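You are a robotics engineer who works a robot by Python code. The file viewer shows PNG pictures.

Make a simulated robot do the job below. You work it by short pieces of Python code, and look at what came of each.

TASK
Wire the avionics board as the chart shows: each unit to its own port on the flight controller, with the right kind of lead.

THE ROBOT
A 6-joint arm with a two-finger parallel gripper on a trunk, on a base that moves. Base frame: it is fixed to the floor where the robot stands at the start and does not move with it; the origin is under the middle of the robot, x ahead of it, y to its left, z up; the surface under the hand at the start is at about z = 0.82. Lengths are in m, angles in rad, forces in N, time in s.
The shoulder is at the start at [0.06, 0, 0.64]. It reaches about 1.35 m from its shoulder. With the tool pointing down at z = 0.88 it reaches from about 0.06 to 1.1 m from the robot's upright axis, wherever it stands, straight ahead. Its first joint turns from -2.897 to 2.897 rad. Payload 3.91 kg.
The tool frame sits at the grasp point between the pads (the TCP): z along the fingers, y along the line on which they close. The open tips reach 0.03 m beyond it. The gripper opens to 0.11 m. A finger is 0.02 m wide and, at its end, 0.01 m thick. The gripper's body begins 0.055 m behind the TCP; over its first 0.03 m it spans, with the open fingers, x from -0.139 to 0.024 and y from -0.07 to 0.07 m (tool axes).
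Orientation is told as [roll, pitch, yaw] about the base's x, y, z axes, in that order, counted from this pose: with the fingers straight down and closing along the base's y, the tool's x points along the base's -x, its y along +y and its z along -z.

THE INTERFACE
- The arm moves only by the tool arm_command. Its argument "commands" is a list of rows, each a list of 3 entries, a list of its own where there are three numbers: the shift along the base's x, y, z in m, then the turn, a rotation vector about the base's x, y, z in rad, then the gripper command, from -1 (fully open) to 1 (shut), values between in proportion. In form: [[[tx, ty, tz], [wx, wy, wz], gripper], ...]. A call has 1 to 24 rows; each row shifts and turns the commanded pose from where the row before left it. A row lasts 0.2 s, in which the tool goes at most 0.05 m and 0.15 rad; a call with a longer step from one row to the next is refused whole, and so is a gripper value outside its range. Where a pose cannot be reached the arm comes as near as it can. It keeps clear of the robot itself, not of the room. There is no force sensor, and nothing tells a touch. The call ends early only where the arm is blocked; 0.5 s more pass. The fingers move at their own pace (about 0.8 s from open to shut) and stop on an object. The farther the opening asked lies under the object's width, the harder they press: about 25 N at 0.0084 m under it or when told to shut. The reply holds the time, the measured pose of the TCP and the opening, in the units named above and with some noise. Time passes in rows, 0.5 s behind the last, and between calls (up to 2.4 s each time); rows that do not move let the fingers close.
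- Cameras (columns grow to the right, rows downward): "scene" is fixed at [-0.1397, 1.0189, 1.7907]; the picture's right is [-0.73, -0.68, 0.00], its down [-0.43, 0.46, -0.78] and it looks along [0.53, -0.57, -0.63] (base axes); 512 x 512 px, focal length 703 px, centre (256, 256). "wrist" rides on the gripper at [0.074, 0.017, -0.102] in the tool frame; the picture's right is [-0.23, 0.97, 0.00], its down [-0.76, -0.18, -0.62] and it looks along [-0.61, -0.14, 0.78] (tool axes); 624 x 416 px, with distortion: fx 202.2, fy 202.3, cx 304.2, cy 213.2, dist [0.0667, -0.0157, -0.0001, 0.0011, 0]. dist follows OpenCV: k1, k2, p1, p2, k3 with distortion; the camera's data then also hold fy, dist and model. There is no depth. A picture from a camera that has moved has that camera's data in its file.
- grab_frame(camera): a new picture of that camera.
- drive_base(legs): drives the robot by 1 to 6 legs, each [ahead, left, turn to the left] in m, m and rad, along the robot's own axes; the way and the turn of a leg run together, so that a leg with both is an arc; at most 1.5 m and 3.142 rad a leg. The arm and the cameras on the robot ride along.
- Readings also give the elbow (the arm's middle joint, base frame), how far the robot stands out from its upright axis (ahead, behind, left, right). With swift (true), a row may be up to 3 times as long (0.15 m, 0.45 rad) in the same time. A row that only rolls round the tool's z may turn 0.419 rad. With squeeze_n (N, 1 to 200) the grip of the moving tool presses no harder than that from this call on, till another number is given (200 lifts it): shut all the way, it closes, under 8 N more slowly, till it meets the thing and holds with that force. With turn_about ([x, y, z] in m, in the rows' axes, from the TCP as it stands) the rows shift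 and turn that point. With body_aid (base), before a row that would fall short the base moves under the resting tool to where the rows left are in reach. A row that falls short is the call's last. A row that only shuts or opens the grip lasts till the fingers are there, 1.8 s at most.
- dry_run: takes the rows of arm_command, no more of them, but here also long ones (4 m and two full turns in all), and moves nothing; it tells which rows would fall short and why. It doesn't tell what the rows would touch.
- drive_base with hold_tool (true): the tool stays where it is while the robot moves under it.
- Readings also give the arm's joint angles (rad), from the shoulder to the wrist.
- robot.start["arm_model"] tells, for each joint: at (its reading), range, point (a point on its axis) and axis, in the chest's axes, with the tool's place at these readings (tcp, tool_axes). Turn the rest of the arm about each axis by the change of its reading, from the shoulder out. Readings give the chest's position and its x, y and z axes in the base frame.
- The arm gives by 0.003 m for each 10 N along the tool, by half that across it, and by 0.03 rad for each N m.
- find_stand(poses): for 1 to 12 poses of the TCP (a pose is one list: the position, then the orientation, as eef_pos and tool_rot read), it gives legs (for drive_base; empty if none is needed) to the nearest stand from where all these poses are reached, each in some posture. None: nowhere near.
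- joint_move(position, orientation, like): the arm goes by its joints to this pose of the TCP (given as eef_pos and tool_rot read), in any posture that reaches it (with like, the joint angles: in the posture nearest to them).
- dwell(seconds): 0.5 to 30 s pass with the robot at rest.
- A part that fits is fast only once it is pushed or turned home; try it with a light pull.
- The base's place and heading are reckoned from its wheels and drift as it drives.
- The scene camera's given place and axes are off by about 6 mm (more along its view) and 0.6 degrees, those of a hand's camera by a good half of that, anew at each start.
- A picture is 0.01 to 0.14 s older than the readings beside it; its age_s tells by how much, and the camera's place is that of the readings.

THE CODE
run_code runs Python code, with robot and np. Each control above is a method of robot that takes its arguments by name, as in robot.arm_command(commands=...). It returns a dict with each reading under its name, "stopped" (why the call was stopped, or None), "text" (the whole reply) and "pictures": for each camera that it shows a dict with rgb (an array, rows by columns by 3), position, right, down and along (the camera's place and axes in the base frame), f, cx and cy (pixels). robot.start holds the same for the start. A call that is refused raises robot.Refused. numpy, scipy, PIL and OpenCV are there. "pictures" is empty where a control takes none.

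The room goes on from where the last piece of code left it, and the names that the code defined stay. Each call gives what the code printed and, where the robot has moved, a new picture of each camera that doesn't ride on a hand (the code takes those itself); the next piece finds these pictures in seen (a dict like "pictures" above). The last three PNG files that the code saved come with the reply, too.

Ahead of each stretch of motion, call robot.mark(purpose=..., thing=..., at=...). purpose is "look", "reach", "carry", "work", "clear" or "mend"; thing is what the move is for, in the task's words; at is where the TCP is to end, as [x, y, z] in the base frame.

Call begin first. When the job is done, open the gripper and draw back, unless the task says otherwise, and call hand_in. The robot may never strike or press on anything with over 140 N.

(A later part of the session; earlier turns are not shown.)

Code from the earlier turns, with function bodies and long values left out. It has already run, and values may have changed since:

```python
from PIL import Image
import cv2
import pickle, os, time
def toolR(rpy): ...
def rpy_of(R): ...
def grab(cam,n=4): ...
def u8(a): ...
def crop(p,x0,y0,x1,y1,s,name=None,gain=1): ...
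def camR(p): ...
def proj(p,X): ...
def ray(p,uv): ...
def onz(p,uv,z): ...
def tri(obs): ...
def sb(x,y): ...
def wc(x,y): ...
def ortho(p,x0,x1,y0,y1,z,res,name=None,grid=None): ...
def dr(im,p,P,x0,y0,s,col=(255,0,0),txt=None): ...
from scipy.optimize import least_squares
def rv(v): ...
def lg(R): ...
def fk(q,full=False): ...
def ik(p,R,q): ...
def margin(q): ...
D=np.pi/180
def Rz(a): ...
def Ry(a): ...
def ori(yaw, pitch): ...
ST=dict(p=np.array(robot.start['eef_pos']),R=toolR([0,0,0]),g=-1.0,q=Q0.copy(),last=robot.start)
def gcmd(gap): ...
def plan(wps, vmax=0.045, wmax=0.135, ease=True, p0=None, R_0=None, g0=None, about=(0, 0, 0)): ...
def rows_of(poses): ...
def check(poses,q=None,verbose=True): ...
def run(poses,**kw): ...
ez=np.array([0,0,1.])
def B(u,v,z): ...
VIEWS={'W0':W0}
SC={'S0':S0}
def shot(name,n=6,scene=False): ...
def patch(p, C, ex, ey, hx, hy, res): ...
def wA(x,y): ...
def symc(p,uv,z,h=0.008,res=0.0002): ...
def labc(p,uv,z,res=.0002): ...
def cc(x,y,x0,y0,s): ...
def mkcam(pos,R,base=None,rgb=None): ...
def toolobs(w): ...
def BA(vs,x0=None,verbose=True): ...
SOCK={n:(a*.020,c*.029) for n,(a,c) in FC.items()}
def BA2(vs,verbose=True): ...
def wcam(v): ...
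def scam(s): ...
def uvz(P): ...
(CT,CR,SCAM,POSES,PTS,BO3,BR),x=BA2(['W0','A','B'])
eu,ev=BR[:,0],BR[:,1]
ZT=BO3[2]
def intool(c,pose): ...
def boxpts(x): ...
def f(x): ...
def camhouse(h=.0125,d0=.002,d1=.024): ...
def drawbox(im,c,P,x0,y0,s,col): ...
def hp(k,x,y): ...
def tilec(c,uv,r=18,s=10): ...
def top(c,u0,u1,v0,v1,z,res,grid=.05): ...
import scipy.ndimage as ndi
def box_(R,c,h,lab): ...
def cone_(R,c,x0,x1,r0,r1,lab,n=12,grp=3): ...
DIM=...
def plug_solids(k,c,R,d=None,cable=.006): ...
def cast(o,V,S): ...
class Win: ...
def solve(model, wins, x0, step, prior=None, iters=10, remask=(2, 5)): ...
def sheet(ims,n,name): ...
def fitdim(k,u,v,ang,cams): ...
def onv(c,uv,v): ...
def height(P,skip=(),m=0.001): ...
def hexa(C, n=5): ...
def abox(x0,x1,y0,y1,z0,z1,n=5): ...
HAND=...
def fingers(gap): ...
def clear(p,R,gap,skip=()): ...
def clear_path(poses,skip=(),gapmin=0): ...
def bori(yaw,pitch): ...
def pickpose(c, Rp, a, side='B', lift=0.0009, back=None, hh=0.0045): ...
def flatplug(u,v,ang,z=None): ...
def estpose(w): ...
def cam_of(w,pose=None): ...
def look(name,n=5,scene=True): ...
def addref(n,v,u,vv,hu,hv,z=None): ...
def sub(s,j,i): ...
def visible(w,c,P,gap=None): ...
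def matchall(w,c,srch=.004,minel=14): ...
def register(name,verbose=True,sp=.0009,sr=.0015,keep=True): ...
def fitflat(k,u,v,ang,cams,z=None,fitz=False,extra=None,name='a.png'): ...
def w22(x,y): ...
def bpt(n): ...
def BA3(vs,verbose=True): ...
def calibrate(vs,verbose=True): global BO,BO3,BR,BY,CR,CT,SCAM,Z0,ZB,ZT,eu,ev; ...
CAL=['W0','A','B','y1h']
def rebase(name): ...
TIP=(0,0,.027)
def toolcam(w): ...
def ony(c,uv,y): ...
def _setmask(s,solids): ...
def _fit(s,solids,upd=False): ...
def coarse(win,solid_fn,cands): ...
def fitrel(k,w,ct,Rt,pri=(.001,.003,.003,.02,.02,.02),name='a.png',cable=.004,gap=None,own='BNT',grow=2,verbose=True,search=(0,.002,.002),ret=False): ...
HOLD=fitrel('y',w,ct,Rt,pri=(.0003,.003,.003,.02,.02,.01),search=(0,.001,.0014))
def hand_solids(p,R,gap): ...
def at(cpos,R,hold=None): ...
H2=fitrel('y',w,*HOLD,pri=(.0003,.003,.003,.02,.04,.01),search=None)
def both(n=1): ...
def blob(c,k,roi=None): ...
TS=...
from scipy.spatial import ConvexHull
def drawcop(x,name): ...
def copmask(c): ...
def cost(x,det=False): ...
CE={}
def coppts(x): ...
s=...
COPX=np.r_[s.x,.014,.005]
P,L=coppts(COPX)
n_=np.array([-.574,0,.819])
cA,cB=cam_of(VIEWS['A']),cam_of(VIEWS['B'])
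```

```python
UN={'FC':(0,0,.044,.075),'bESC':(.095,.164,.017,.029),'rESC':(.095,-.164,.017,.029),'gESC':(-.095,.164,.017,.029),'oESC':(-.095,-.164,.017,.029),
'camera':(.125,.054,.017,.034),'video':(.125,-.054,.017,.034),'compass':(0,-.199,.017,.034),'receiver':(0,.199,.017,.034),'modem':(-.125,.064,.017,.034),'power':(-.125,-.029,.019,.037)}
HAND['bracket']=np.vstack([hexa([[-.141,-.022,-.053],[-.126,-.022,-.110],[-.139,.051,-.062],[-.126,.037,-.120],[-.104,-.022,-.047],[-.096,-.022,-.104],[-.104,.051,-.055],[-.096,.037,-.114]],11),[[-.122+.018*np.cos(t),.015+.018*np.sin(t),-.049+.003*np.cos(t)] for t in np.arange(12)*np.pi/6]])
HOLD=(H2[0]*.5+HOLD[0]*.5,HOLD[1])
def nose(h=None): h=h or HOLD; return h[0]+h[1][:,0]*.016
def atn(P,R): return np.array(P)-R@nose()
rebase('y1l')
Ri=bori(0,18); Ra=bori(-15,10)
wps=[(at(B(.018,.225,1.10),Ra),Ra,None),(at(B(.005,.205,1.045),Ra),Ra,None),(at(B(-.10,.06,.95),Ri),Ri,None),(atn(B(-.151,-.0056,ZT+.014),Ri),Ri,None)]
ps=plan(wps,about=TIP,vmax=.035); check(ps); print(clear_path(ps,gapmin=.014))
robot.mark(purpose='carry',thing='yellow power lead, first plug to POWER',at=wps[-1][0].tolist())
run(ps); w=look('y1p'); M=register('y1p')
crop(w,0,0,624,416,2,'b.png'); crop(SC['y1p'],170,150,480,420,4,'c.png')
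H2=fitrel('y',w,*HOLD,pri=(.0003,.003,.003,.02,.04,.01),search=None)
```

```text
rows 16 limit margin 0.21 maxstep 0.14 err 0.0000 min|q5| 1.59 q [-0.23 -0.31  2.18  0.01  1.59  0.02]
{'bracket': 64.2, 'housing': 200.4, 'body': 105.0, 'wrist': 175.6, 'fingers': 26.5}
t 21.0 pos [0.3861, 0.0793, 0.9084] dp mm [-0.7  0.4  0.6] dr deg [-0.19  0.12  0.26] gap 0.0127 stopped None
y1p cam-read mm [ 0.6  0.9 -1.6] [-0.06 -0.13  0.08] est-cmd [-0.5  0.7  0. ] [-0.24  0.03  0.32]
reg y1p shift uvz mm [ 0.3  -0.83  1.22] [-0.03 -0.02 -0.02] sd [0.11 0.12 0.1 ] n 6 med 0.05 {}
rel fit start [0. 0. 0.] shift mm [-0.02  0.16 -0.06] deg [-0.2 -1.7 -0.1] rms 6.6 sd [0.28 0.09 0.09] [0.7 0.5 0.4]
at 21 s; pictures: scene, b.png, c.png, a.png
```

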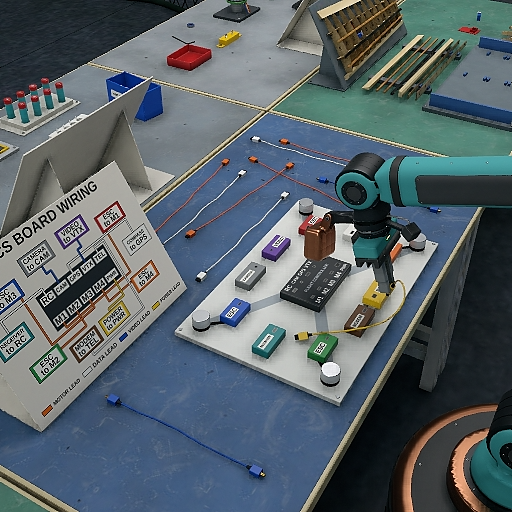

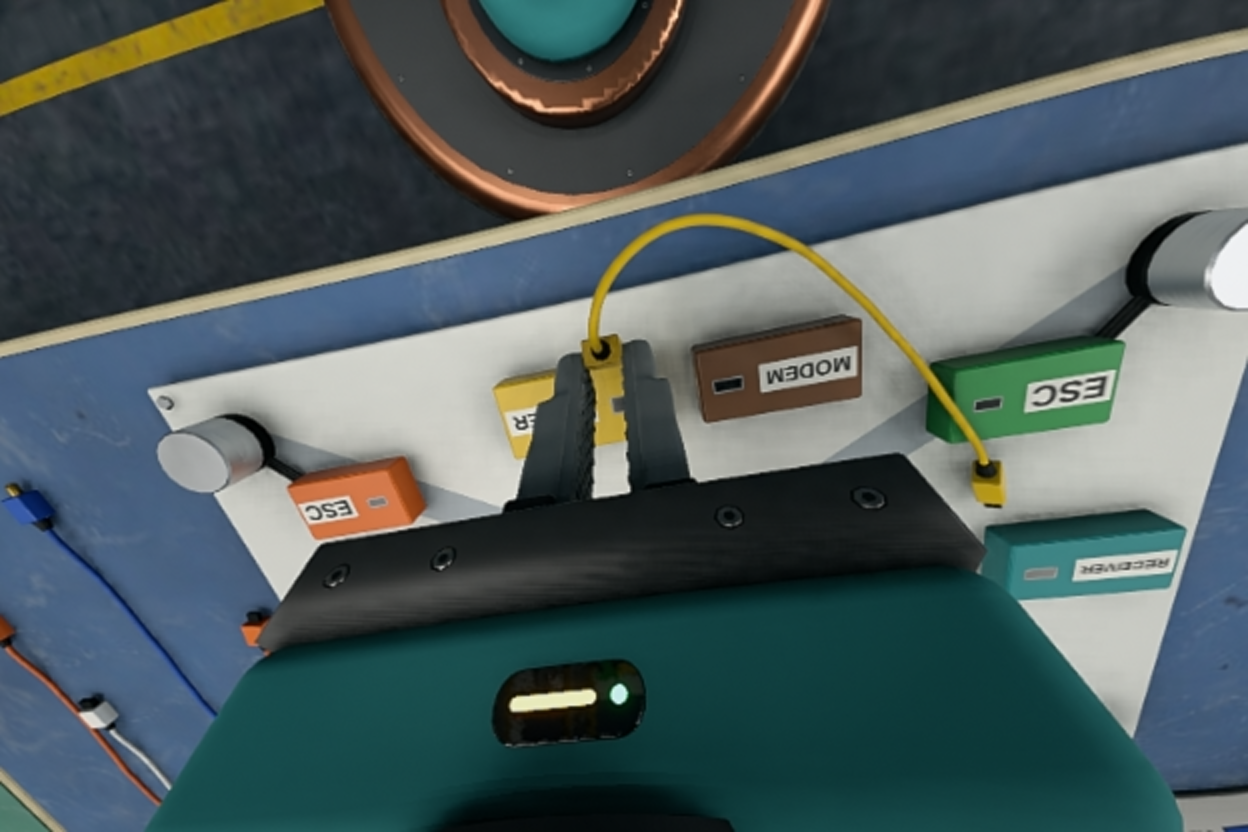

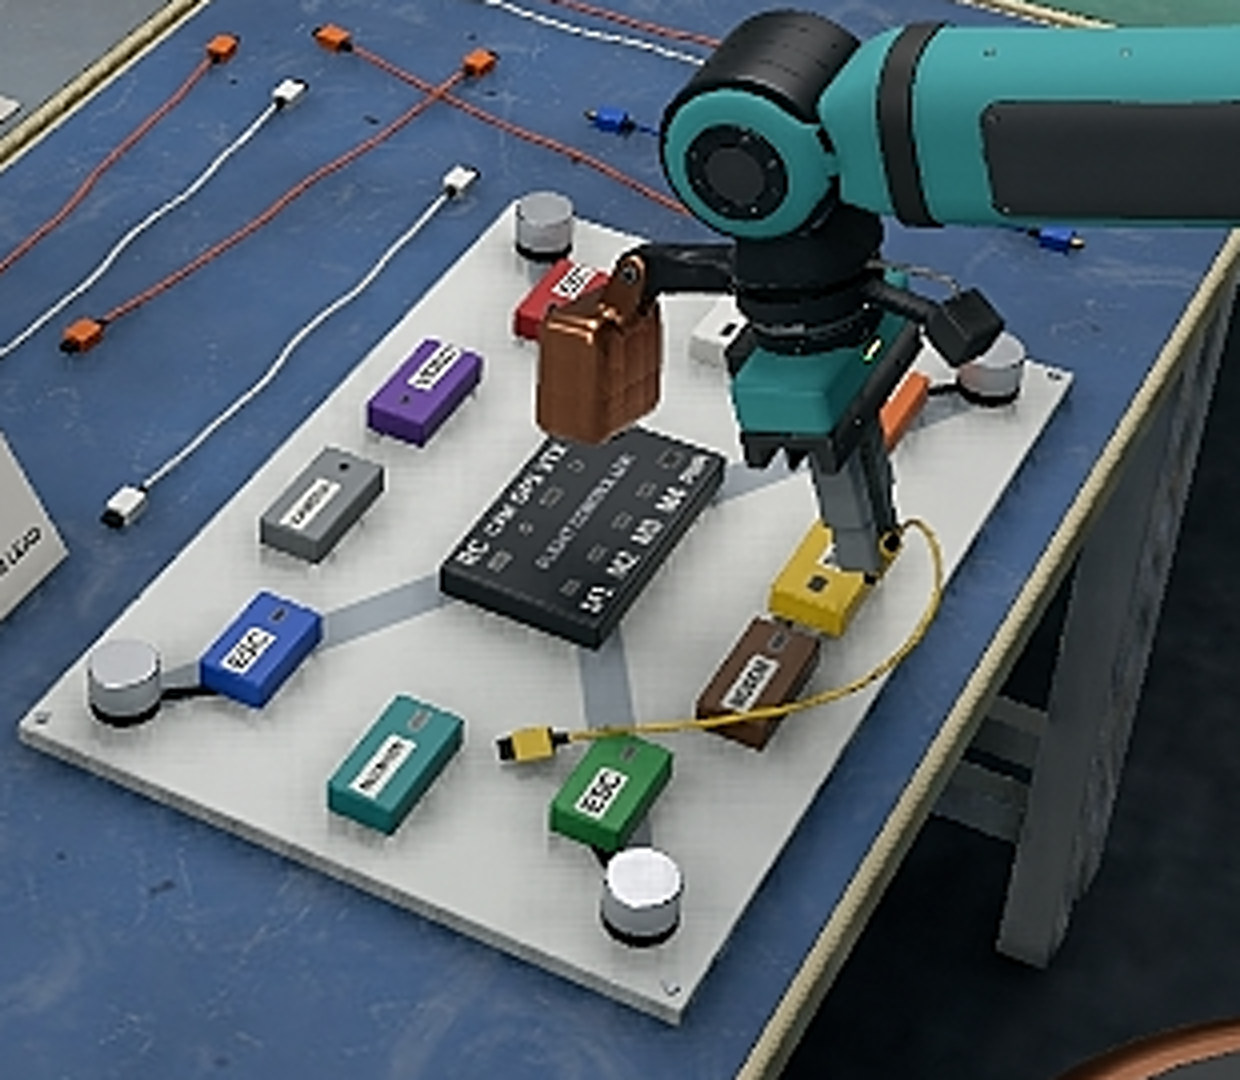

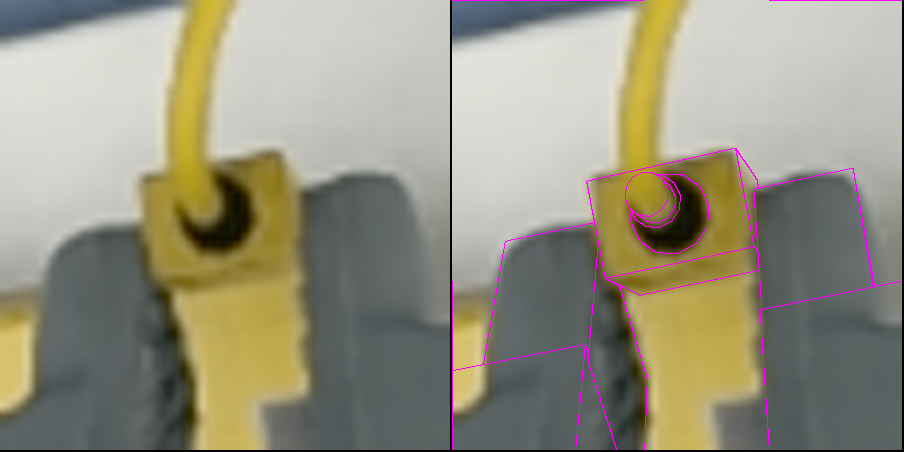

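```python
HOLD=(H2[0],HOLD[1]@Ry(-1.5*D)); CAL.append('y1p')
def ang_a(h): n=h[1][:,0]; return np.arctan2(n[2],-n[0])/D
print(ang_a(HOLD))
rebase('y1p')
p1=atn(B(-.1505,-.0056,ZT-.0035),Ri); cen=uvz(p1+Ri@(HOLD[0]-HOLD[1][:,0]*.0035))[0]; slide=-.147-cen+.0004; print(slide)
ps=plan([(p1,Ri,None)],vmax=.012)+plan([(p1+eu*slide,Ri,None)],vmax=.004,p0=p1,R_0=Ri,ease=False); print(len(ps),clear_path(ps,gapmin=.014))
robot.mark(purpose='work',thing='swivel the yellow plug upright against the POWER unit',at=ps[-1][0].tolist())
run(ps,squeeze_n=10); w=look('y1q'); M=register('y1q')
crop(SC['y1q'],330,220,440,330,9,'c.png')
def pivoted(h,da,back=.0035):
    cpt=h[0]-h[1][:,0]*back+h[1][:,2]*.0015; Rn=h[1]@Ry(da*D); return (cpt+Rn[:,0]*back-Rn[:,2]*.0015,Rn)
H2=fitrel('y',w,*pivoted(HOLD,17),pri=(.001,.003,.003,.02,.15,.01),search=(0,.0007,.0014)); print(ang_a(H2),H2[0])
```

```text
53.45391089605737
0.010205180822183817
6 {'bracket': 46.5, 'housing': 178.6, 'body': 87.4, 'wrist': 157.9, 'fingers': 8.9}
t 23.1 pos [0.3952, 0.0811, 0.8887] dp mm [-1.7  0.1 -1.5] dr deg [ 0.19  0.15 -0.21] gap 0.0136 stopped None
y1q cam-read mm [-0.4 -0.2 -0.1] [ 0.01 -0.01 -0.01] est-cmd [-1.9  0.1 -1.5] [ 0.2   0.14 -0.22]
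reg y1q shift uvz mm [-0.07 -0.83  1.31] [ 0.05 -0.   -0.01] sd [0.08 0.1  0.09] n 6 med 0.10 {}
rel fit start [ 0.   0.6 -0.7] shift mm [1.28 0.45 0.14] deg [ 0.1 -6.   0.1] rms 8.4 sd [0.58 0.13 0.13] [0.7 0.4 0.4]
64.47372627012427 [0.0064 0.0005 0.0333]
at 23 s; pictures: scene, c.png, a.png
```

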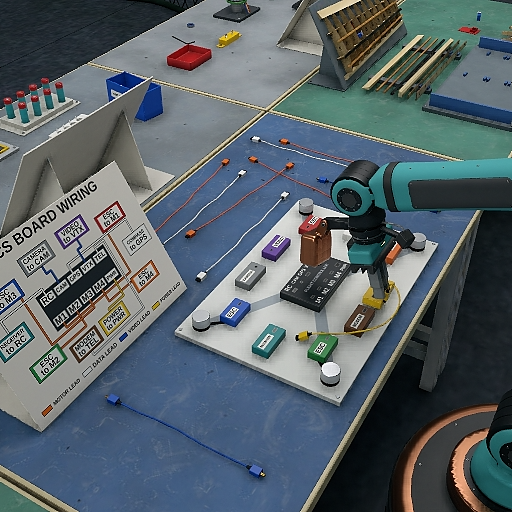

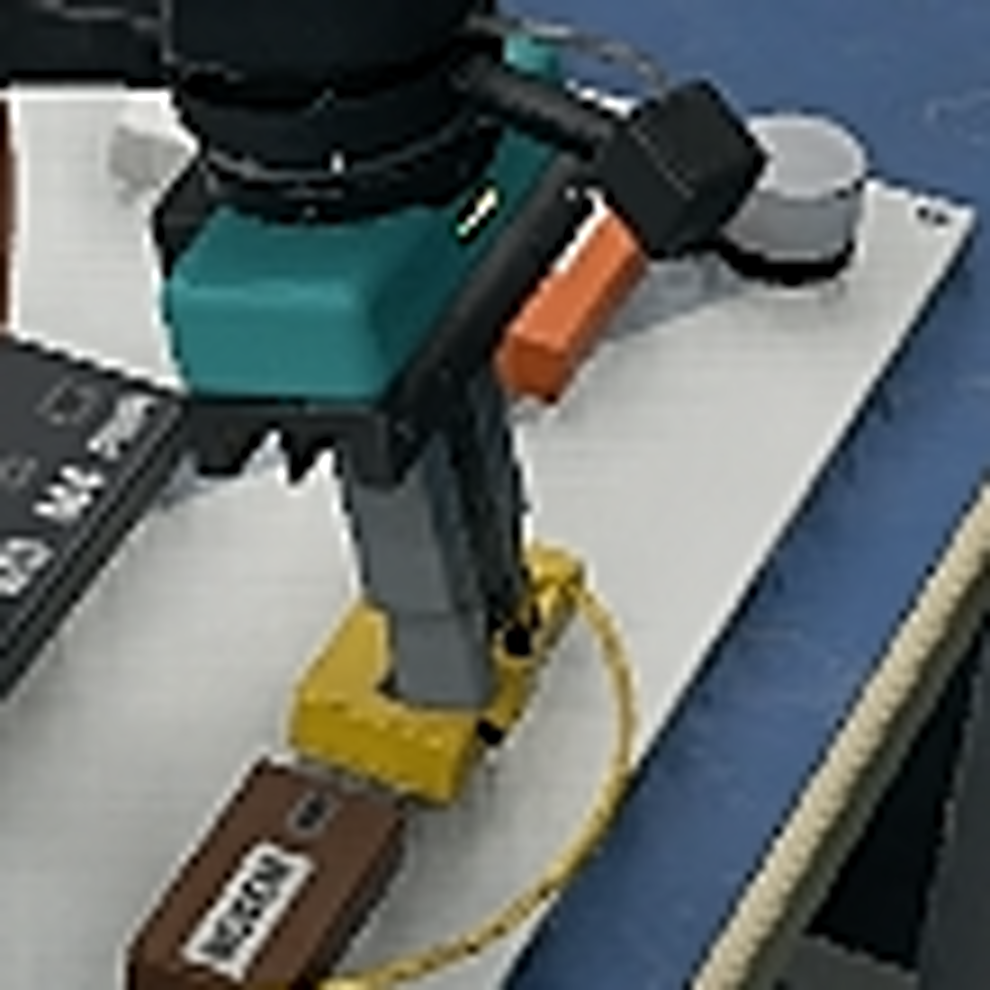

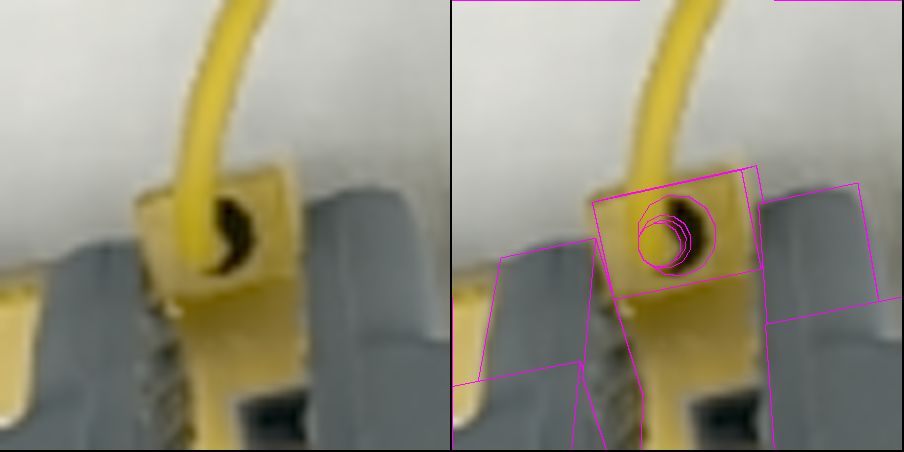

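```python
p,R=w['pose']; print('nose',uvz(p+R@nose(H2))*1e3, ZT*1e3)
CAL.append('y1q'); rebase('y1q')
p2=ST['p']+eu*.004
run(plan([(p2,Ri,None)],vmax=.0025,ease=False),squeeze_n=10); w=look('y1r'); M=register('y1r')
H3=fitrel('y',w,*pivoted((H2[0]*[1,0,1],H2[1]),9),pri=(.001,.0002,.003,.005,.15,.005),search=(0,0,.0014)); print(ang_a(H3),H3[0])
p,R=w['pose']; print('nose',uvz(p+R@nose(H3))*1e3, ZT*1e3)
crop(SC['y1r'],360,270,410,320,18,'c.png');
```

```text
nose [-146.2736   -5.2394  844.4674] 849.8312699408207
t 24.0 pos [0.3976, 0.0818, 0.8893] dp mm [-1.5  0.7 -0.7] dr deg [-0.17  0.25  0.3 ] gap 0.0137 stopped None
y1r cam-read mm [ 1.  -0.2  0.5] [ 0.08 -0.11 -0.11] est-cmd [-1.1  0.7 -0.5] [-0.11  0.17  0.22]
code19:40: RuntimeWarning: invalid value encountered in scalar divide
  t=im[12:-12,12:-12]; t=t-t.mean((0,1)); q=float((t*t[::-1,::-1]).sum()/(t*t).sum())
reg y1r shift uvz mm [ 0.72 -1.17  0.05] [-0.03 -0.01  0.03] sd [0.08 0.1  0.11] n 6 med 0.14 {}
rel fit start [ 0.   0.  -1.4] shift mm [ 0.48 -0.17 -2.01] deg [-0.  -0.6 -0.2] rms 8.8 sd [0.62 0.11 0.13] [0.3 0.4 0.3]
72.86576534298783 [ 0.0087 -0.0002  0.0343]
nose [-147.4971   -6.678   843.7081] 849.8312699408207
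at 24 s; pictures: scene, a.png, c.png
```

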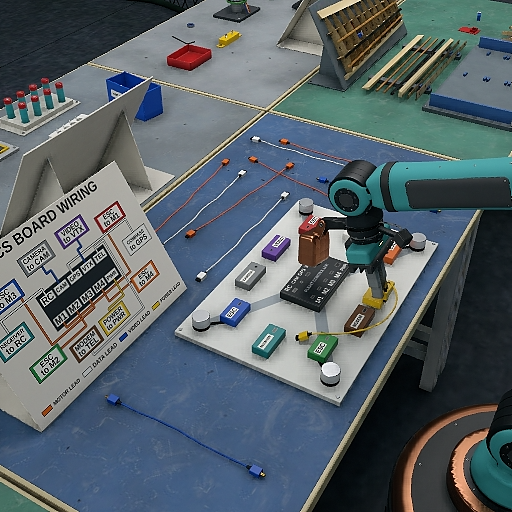

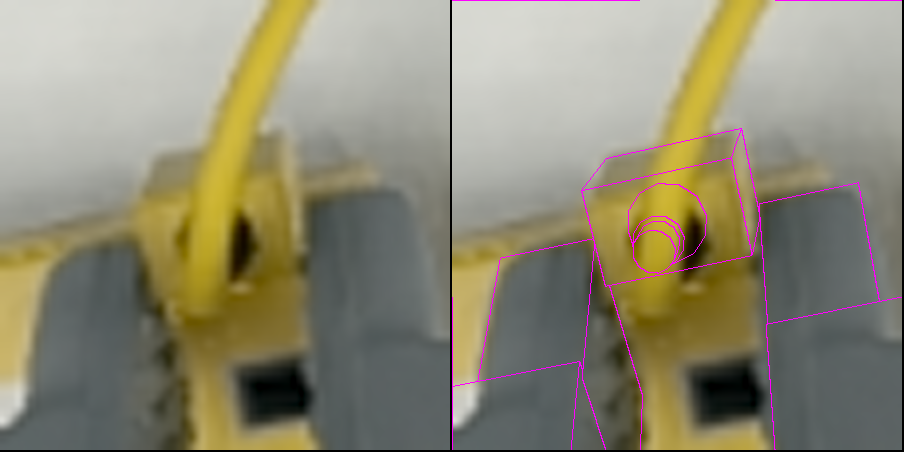

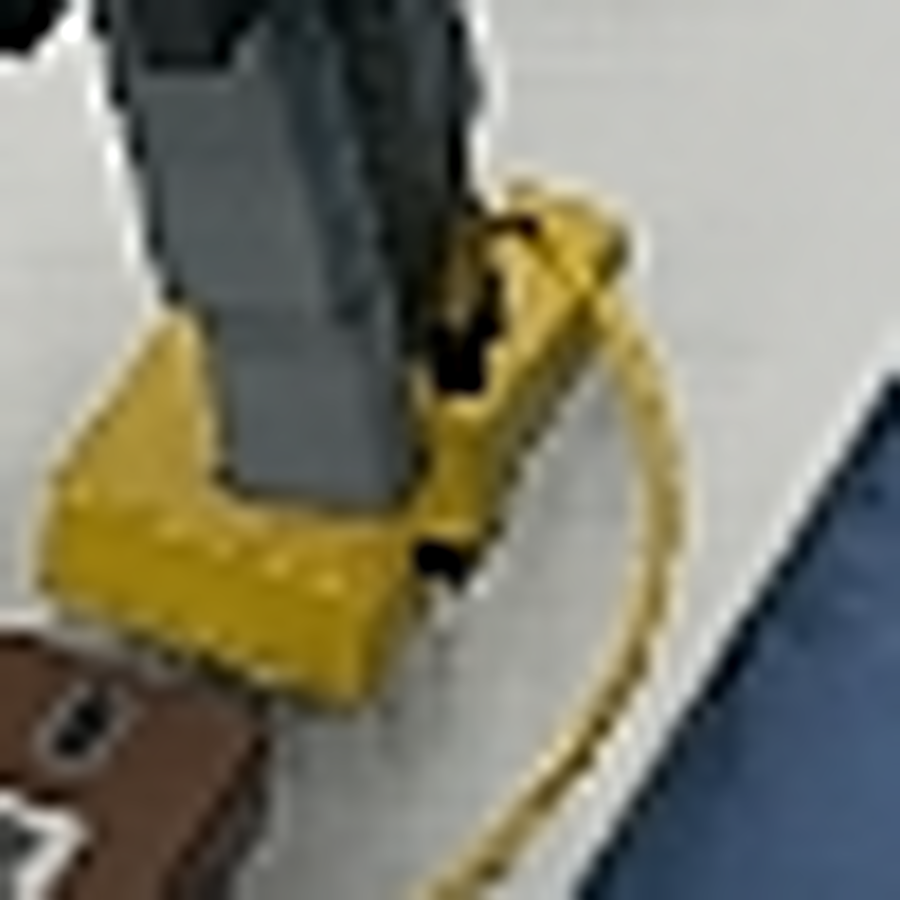

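```python
def box_(R,c,h,lab):
    N=np.vstack([R.T,-R.T]); d=N@c+np.r_[h,h]; return (N,d,[lab+str(i) for i in range(6)],np.array(c),float(np.linalg.norm(h)))
def cone_(R,c,x0,x1,r0,r1,lab,n=12,grp=3):
    a=(np.arange(n)+.5)*2*np.pi/n; k=(r1-r0)/(x1-x0)
    Nl=np.stack([np.full(n,-k),np.cos(a),np.sin(a)],1); dl=np.full(n,r0-k*x0)*0.99
    Nl=np.vstack([Nl,[1,0,0],[-1,0,0]]); dl=np.r_[dl,x1,-x0]; N=Nl@R.T
    ls=[lab+str(i//grp) for i in range(n)]
    return (N,dl+N@c,ls+([lab+'0']*2 if grp>=n else [lab+'e',lab+'s']),c+R[:,0]*(x0+x1)/2,float(np.hypot((x1-x0)/2,1.05*max(r0,r1))))
def cast(o,V,S):
    best=np.full(len(V),np.inf,np.float32); lab=np.zeros(len(V),np.int32); names=['bg']
    for so in S:
        N,d,ls,cc_,rad=so; dv=cc_-o; dist=np.linalg.norm(dv)
        idx=np.nonzero(V@(dv/dist).astype(np.float32)>np.sqrt(1-min(rad/dist,.999)**2))[0] if rad<dist else np.arange(len(V))
        for l in ls:
            if l not in names: names.append(l)
        if not len(idx): continue
        den=N.astype(np.float32)@V[idx].T; num=(d-N@o).astype(np.float32)[:,None]
        with np.errstate(divide='ignore',invalid='ignore'): t=num/den
        neg=den<0; tin=np.where(neg,t,np.float32(-1e9)); te=tin.max(0); tout=np.where(neg,np.float32(1e9),t).min(0)
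        hit=np.nonzero((te<tout)&(te>0)&(te<best[idx]))[0]
        ids=np.array([names.index(l) for l in ls]); best[idx[hit]]=te[hit]; lab[idx[hit]]=ids[tin[:,hit].argmax(0)]
    return lab,names
def cable_solids(k,c,R,ky,kz,n=6,ds=.008):
    d=DIM[k]; P=c-R[:,0]*(d['L']/2+d['bl']); S=[]
    for i in range(n):
        Ri_=R@rv(np.array([0,kz,-ky])*ds*(i+.5)); S.append(cone_(Ri_,P,-ds-.0004,.0004,d['cr'],d['cr'],'C',n=8,grp=8)); P=P-Ri_[:,0]*ds
    return S
def fithold(k,w,h0,da=12,dt=.0027,sn=.0008,name='a.png',kap=None,verbose=True,dy=.0003,scene=None):
    # plug between the pads: free along its axis, across it, and in its swivel angle. The closing axis is the tool's y.
    ct,Rt=h0; ct=ct*[1,0,1]; n0=Rt[:,0]*[1,0,1]; n0/=np.linalg.norm(n0); t0=np.cross(n0,[0,1,0]); ey=np.array([0,1.,0])
    F0=np.stack([n0,ey,t0],1); roll=np.round(np.arctan2(Rt[:,1]@t0,Rt[:,1]@ey)/(np.pi/2))*np.pi/2; RR=rv([roll,0,0])
    c=toolcam(w); H=hand_solids(np.zeros(3),np.eye(3),w['gap'])[1:]
    def pose(x): return ct+n0*x[0]+ey*x[1]+t0*x[2],F0@Ry(x[3])@Rz(x[6])@rv([x[7],0,0])
    def model(x):
        p,R=pose(x); return [plug_solids(k,p,R@RR,cable=0)+cable_solids(k,p,R,x[4],x[5])+H]
    x0=np.zeros(8); x0[4:6]=(0,-20) if kap is None else kap
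    win=Win(c,model(x0)[0],ct,grow=6,ss=2,rad=.021)
    def best(cands): return coarse(win,lambda x:model(x)[0],cands)[0]
    def var(x,**kw):
        out=[x.copy()]
        for i,vals in kw.items():
            i=int(i[1:]); out=[np.r_[o[:i],v,o[i+1:]] for o in out for v in vals]
        return out
    ts_=np.arange(-dt,dt+1e-9,.00067) if dt else [0]; as_=np.arange(-da,da+1e-9,4)*D if da else [0]
    for it in range(2):
        x0=best(var(x0,i4=np.arange(-30,31,7.5),i5=np.arange(-40,21,10)))
        x0=best(var(x0,i2=ts_,i3=as_))
    win=Win(c,model(x0)[0],ct,grow=2,ss=4,rad=.021)
    x,e,sd=solve(model,[win],x0,[.0006,.00015,.00015,.012,2,3,.012,.015],np.array([sn,dy,.003,.15,20,20,.004,.006]),iters=8,remask=(3,))
    p,R=pose(x); h=(p,R@RR); global KAP; KAP=x[4:6]
    if verbose: print('hold: start t %.1f a %.0f'%(x0[2]*1e3,x0[3]/D),'shift',(x[:3]*1e3).round(2),'a %.1f'%ang_a(h),'yaw,roll',(x[6:8]/D).round(1),'kap',x[4:6].round(0),'rms %.1f'%e,'sd',(sd[:3]*1e3).round(2),(sd[3]/D).round(1),'c',(p*1e3).round(2),'nose',(nose(h)*1e3).round(2))
    if name: sheet([win.show(model(x)[0],450)],1,name)
    return h
t=time.time()
H3=fithold('y',VIEWS['y1r'],pivoted(H2,12),name='a.png'); print(time.time()-t)
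p,R=VIEWS['y1r']['pose']; print('nose',uvz(p+R@nose(H3))*1e3, ZT*1e3)
Hq=fithold('y',VIEWS['y1q'],H2,name='b.png')
p,R=VIEWS['y1q']['pose']; print('nose',uvz(p+R@nose(Hq))*1e3, ZT*1e3)
Hp=fithold('y',VIEWS['y1p'],HOLD,name='c.png',da=4,dt=.0007)
```

```text
hold: start t -1.4 a 0 shift [ 0.26 -0.41 -1.27] a 76.3 yaw,roll [0.1 0.1] kap [ 14. -32.] rms 7.7 sd [0.51 0.08 0.15] 0.4 c [ 8.33 -0.41 33.77] nose [ 4.55 -0.37 49.32]
4.07104229927063
nose [-147.9036   -7.1004  844.1071] 849.8312699408207
hold: start t -0.7 a 4 shift [ 0.15 -0.55 -0.47] a 67.1 yaw,roll [-0.2  0.1] kap [  7. -12.] rms 6.4 sd [0.55 0.08 0.08] 0.4 c [ 6.73 -0.55 33.61] nose [ 0.49 -0.62 48.34]
nose [-147.4449   -6.6075  844.1732] 849.8312699408207
hold: start t -0.0 a 0 shift [ 0.84 -0.24 -0.12] a 53.3 yaw,roll [ 0.1 -0.1] kap [  9. -41.] rms 6.5 sd [0.55 0.09 0.11] 0.4 c [ 5.4  -0.24 32.76] nose [-4.16 -0.21 45.59]
at 24 s; pictures: a.png, b.png, c.png
```

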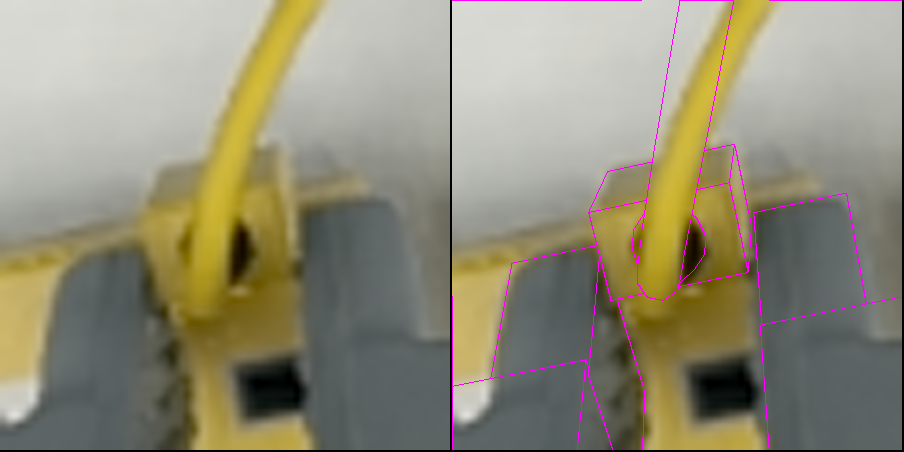

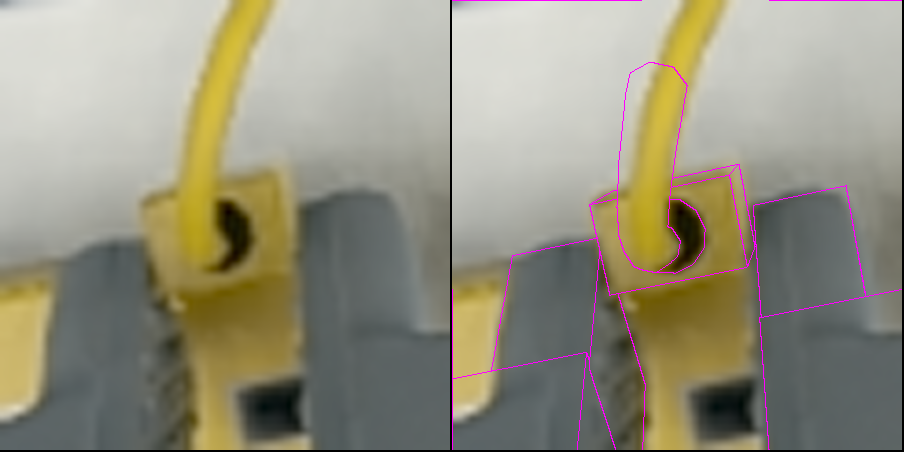

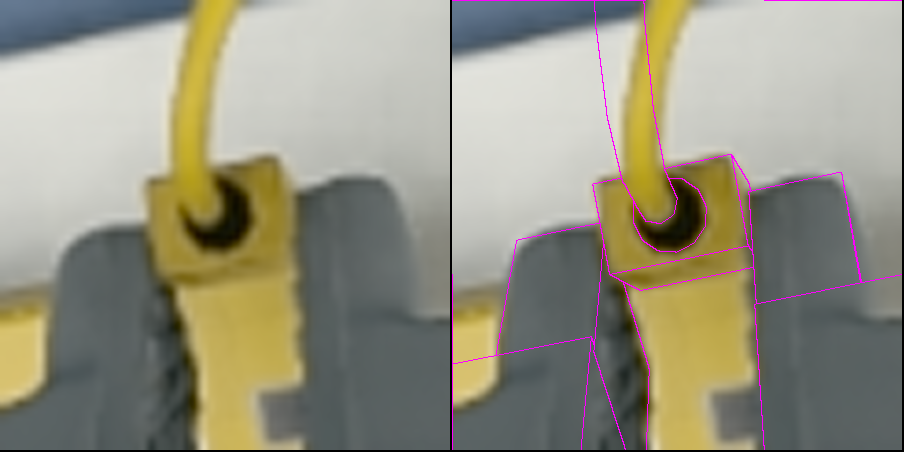

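```python
for k,cr in dict(o=.0015,w=.0014,b=.0012,y=.0016).items(): DIM[k]['cr']=cr
HOLD=H3; CAL.append('y1r'); rebase('y1r')
def inspose(sock,yaw,h=None,dz=0.0,b=None):
    h=h or HOLD; R=bori(yaw,90-ang_a(h) if b is None else b); return B(*SOCK[sock],ZT+dz)-R@nose(h),R
p3,R3=inspose('power',0,dz=.004)
N0=ST['p']+ST['R']@nose()
Rm=rv(.4*lg(R3@ST['R'].T))@ST['R']
ps=plan([(N0+ez*.011-eu*.001-Rm@nose(),Rm,None),(p3,R3,None)],vmax=.012,about=nose()); print(len(ps),clear_path(ps,gapmin=.014))
robot.mark(purpose='carry',thing='yellow power lead, first plug into POWER',at=(p3-ez*.011).tolist())
run(ps,squeeze_n=200); w=look('y1s'); M=register('y1s')
HOLD=fithold('y',w,HOLD,da=4,dt=.0007,kap=KAP)
def where(name,sock):
    p,R=VIEWS[name]['pose']; e=uvz(p+R@nose())-np.r_[SOCK[sock],ZT]; Rw=BR.T@R@HOLD[1]
    print('nose - socket mm',(e*1e3).round(2),'axis lean u,v deg',(Rw[:2,0]/D).round(1),'yaw',round((np.arctan2(Rw[1,1],Rw[0,1])/D)%180-90,1)); return e
e=where('y1s','power')
crop(w,220,110,400,250,7,'b.png'); crop(SC['y1s'],350,260,410,320,15,'c.png');
```

```text
4 {'bracket': 48.1, 'housing': 179.8, 'body': 91.9, 'wrist': 154.5, 'fingers': 10.1}
t 25.1 pos [0.4193, 0.0852, 0.9002] dp mm [ 1.9 -1.  -0.5] dr deg [ 0.15 -0.18 -0.22] gap 0.0125 stopped None
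y1s cam-read mm [0.  1.6 0.3] [-0.03  0.03  0.08] est-cmd [ 1.9 -0.4 -0.4] [ 0.14 -0.16 -0.16]
reg y1s shift uvz mm [-0.36  0.53  0.72] [-0.    0.   -0.04] sd [0.09 0.1  0.08] n 6 med 0.10 {}
hold: start t -0.0 a 4 shift [ 0.24 -0.47  0.27] a 80.9 yaw,roll [0.2 0.1] kap [  8. -25.] rms 8.2 sd [0.53 0.09 0.17] 0.5 c [ 8.01 -0.47 33.94] nose [ 5.49 -0.41 49.74]
nose - socket mm [ 0.49 -0.19  4.12] axis lean u,v deg [-4.4  0.3] yaw -0.3
at 25 s; pictures: scene, a.png, b.png, c.png
```

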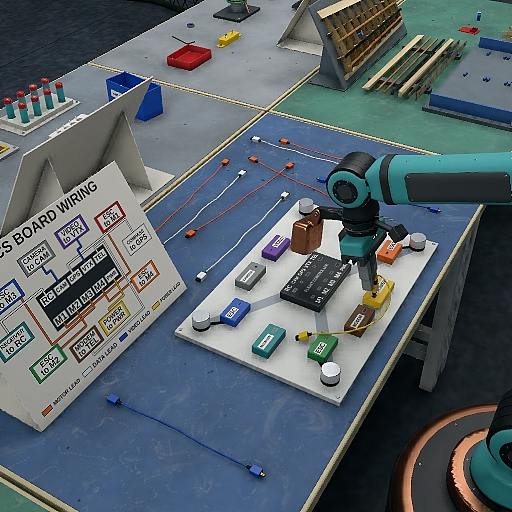

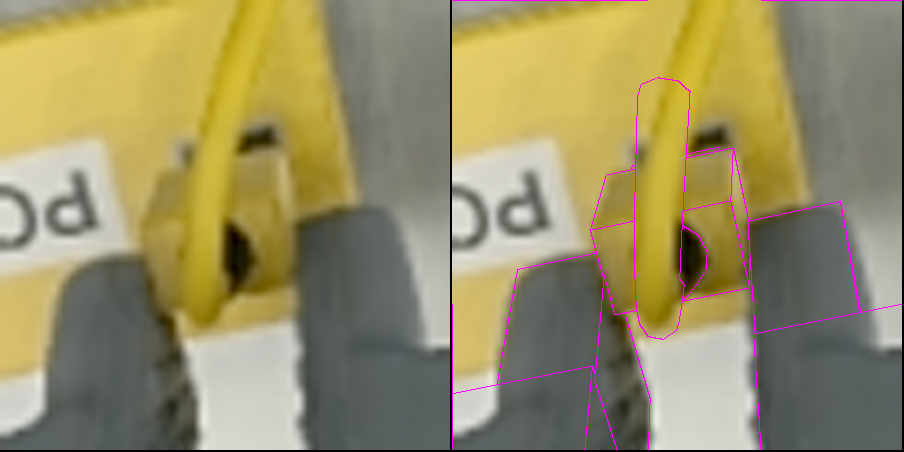

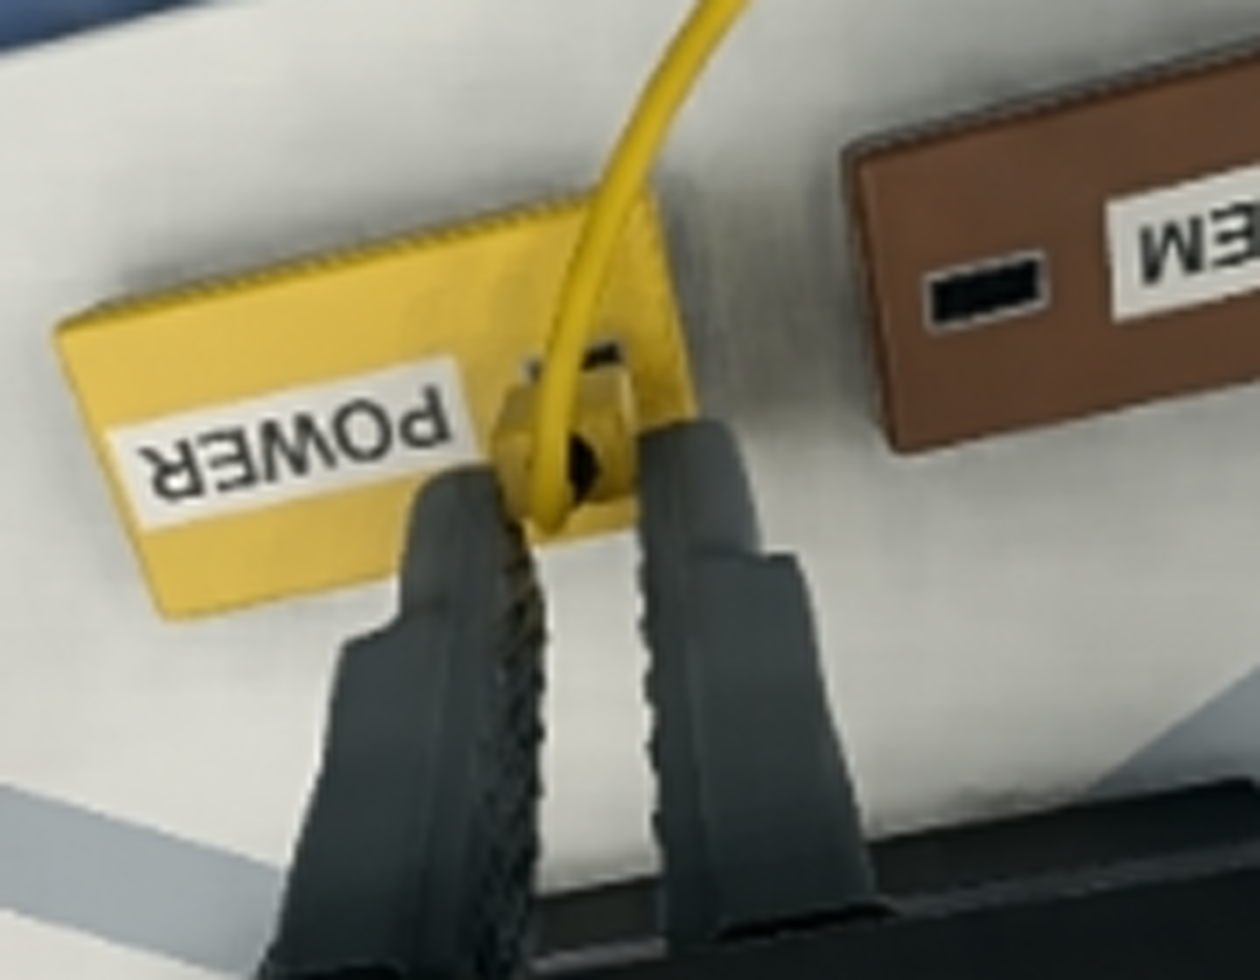

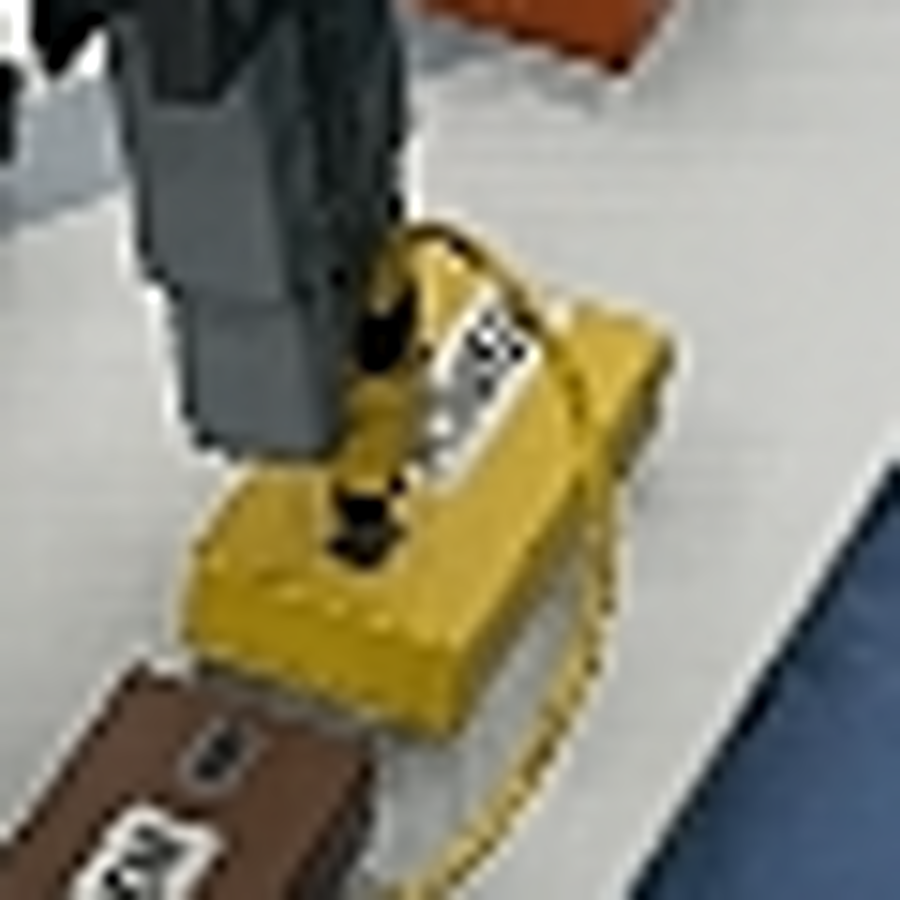

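```python
CAL.append('y1s'); rebase('y1s')
p4,R4=inspose('power',0,dz=.001,b=10.3); p5,_=inspose('power',0,dz=-.004,b=10.3)
robot.mark(purpose='work',thing='push the yellow plug into POWER',at=(p5-ez*.003).tolist())
run([(p4,R4,1.0),((p4+p5)/2,R4,1.0),(p5,R4,1.0)]); w=look('y1t'); M=register('y1t')
Hs=HOLD; HOLD=fithold('y',w,HOLD,da=4,dt=.0007,kap=KAP); e=where('y1t','power')
crop(w,260,130,350,200,14,'b.png'); crop(SC['y1t'],350,260,410,320,15,'c.png');
```

```text
t 25.9 pos [0.4149, 0.0864, 0.8938] dp mm [-0.7  0.6 -0. ] dr deg [ 0.11 -0.25  0.25] gap 0.0125 stopped None
y1t cam-read mm [-0.5  0.8  0.8] [ 0.02 -0.02  0.  ] est-cmd [-0.9  0.9  0.3] [ 0.13 -0.27  0.25]
reg y1t shift uvz mm [ 0.1  -1.31  0.45] [0.01 0.   0.04] sd [0.08 0.09 0.08] n 6 med 0.10 {}
hold: start t -0.0 a 0 shift [-0.33 -0.21  0.13] a 79.9 yaw,roll [0.2 0. ] kap [  6. -25.] rms 7.7 sd [0.55 0.09 0.19] 0.6 c [ 7.93 -0.21 33.59] nose [ 5.13 -0.16 49.34]
nose - socket mm [-0.01 -0.06 -3.01] axis lean u,v deg [0.1 0.2] yaw 0.3
at 26 s; pictures: scene, a.png, b.png, c.png
```

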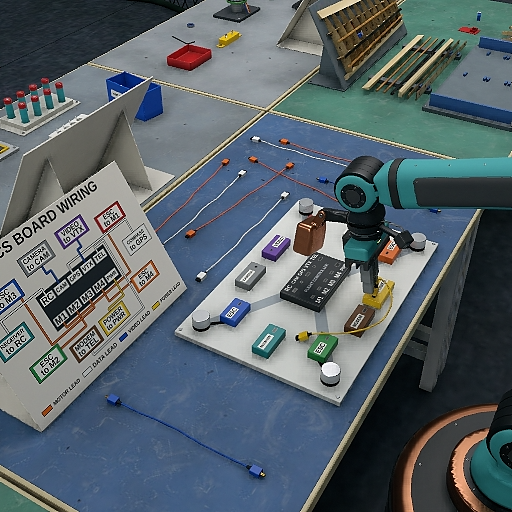

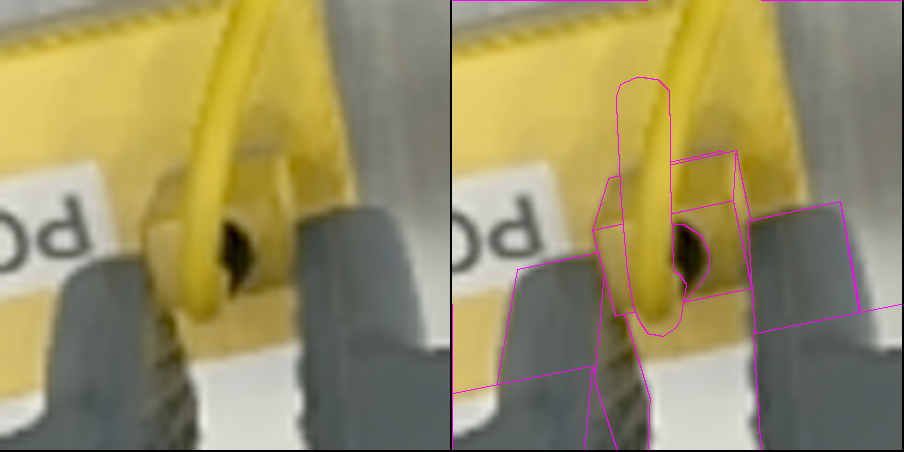

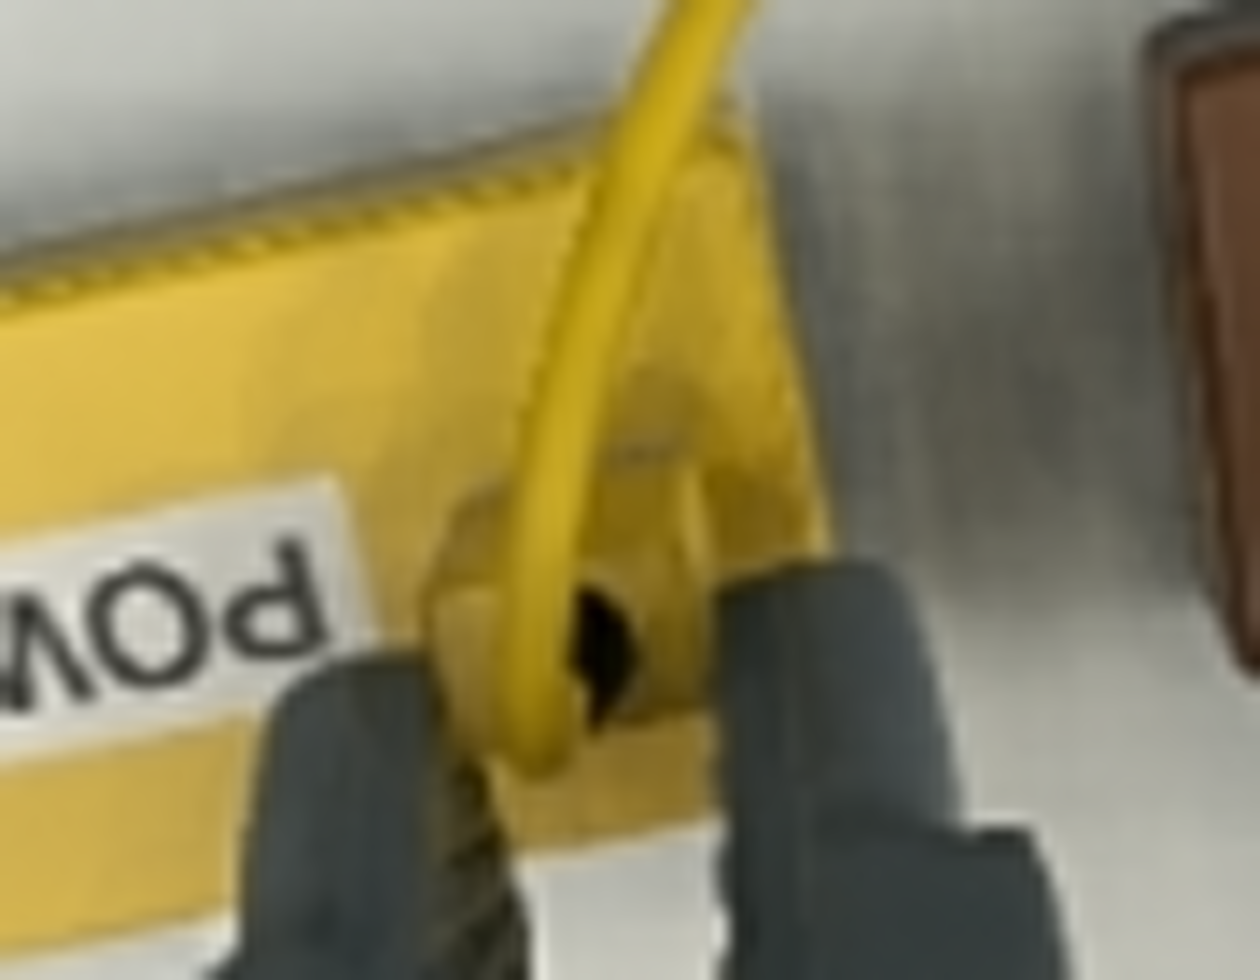

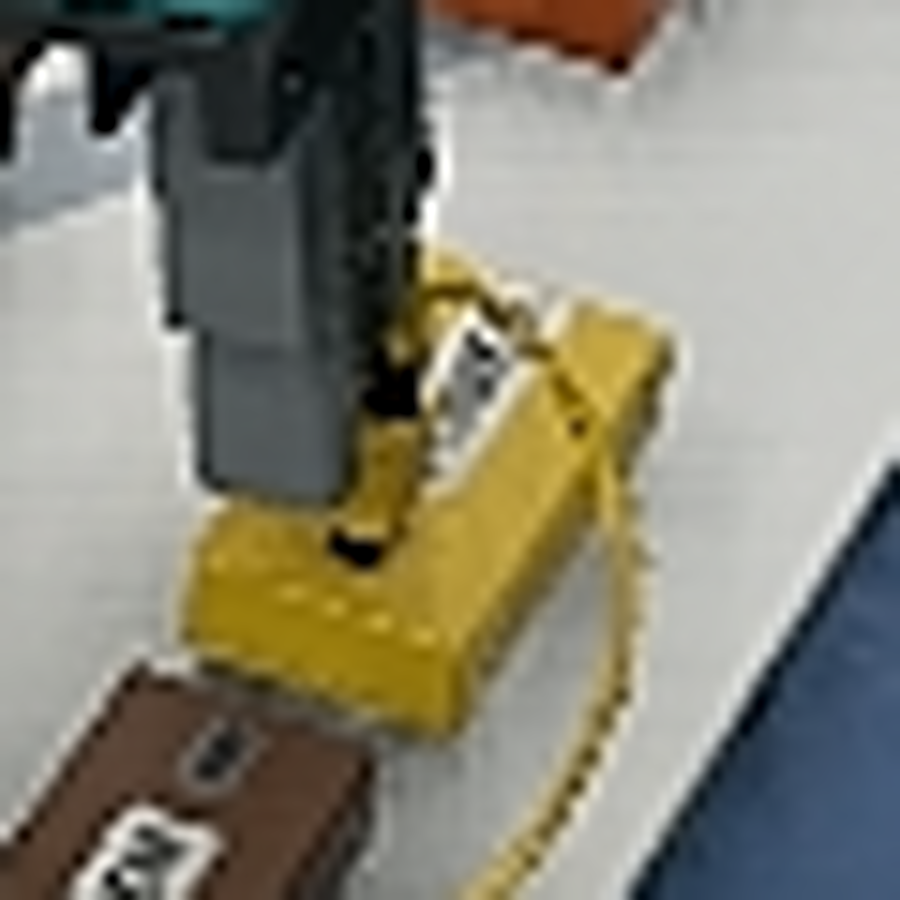

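```python
CAL.append('y1t'); rebase('y1t'); HOLD=Hs if False else HOLD
p5=ST['p'].copy(); R5=ST['R'].copy()
run([(p5-ez*.003,R5,1.0),(p5-ez*.006,R5,1.0),(p5-ez*.008,R5,1.0)]); w=look('y1u'); M=register('y1u')
Ht=HOLD; HOLD=fithold('y',w,HOLD,da=4,dt=.0007,kap=KAP); e=where('y1u','power')
crop(SC['y1u'],350,260,410,320,15,'c.png');
```

```text
t 26.9 pos [0.4155, 0.0863, 0.887] dp mm [0.4 0.9 0.5] dr deg [-0.01 -0.05  0.08] gap 0.0125 stopped None
y1u cam-read mm [-0.6 -0.4  1.1] [-0.04 -0.06 -0.16] est-cmd [0.2 0.7 0.9] [-0.04 -0.09 -0.04]
reg y1u shift uvz mm [-0.23 -0.61  1.17] [-0.01  0.    0.03] sd [0.07 0.09 0.07] n 6 med 0.08 {}
hold: start t -0.0 a 0 shift [ 0.05 -0.32 -0.02] a 79.1 yaw,roll [0.1 0.1] kap [  6. -24.] rms 6.9 sd [0.59 0.1  0.19] 0.6 c [ 7.94 -0.32 33.64] nose [ 4.92 -0.3  49.35]
nose - socket mm [ 0.37 -0.16 -9.04] axis lean u,v deg [1.  0.1] yaw 0.2
at 27 s; pictures: scene, a.png, c.png
```

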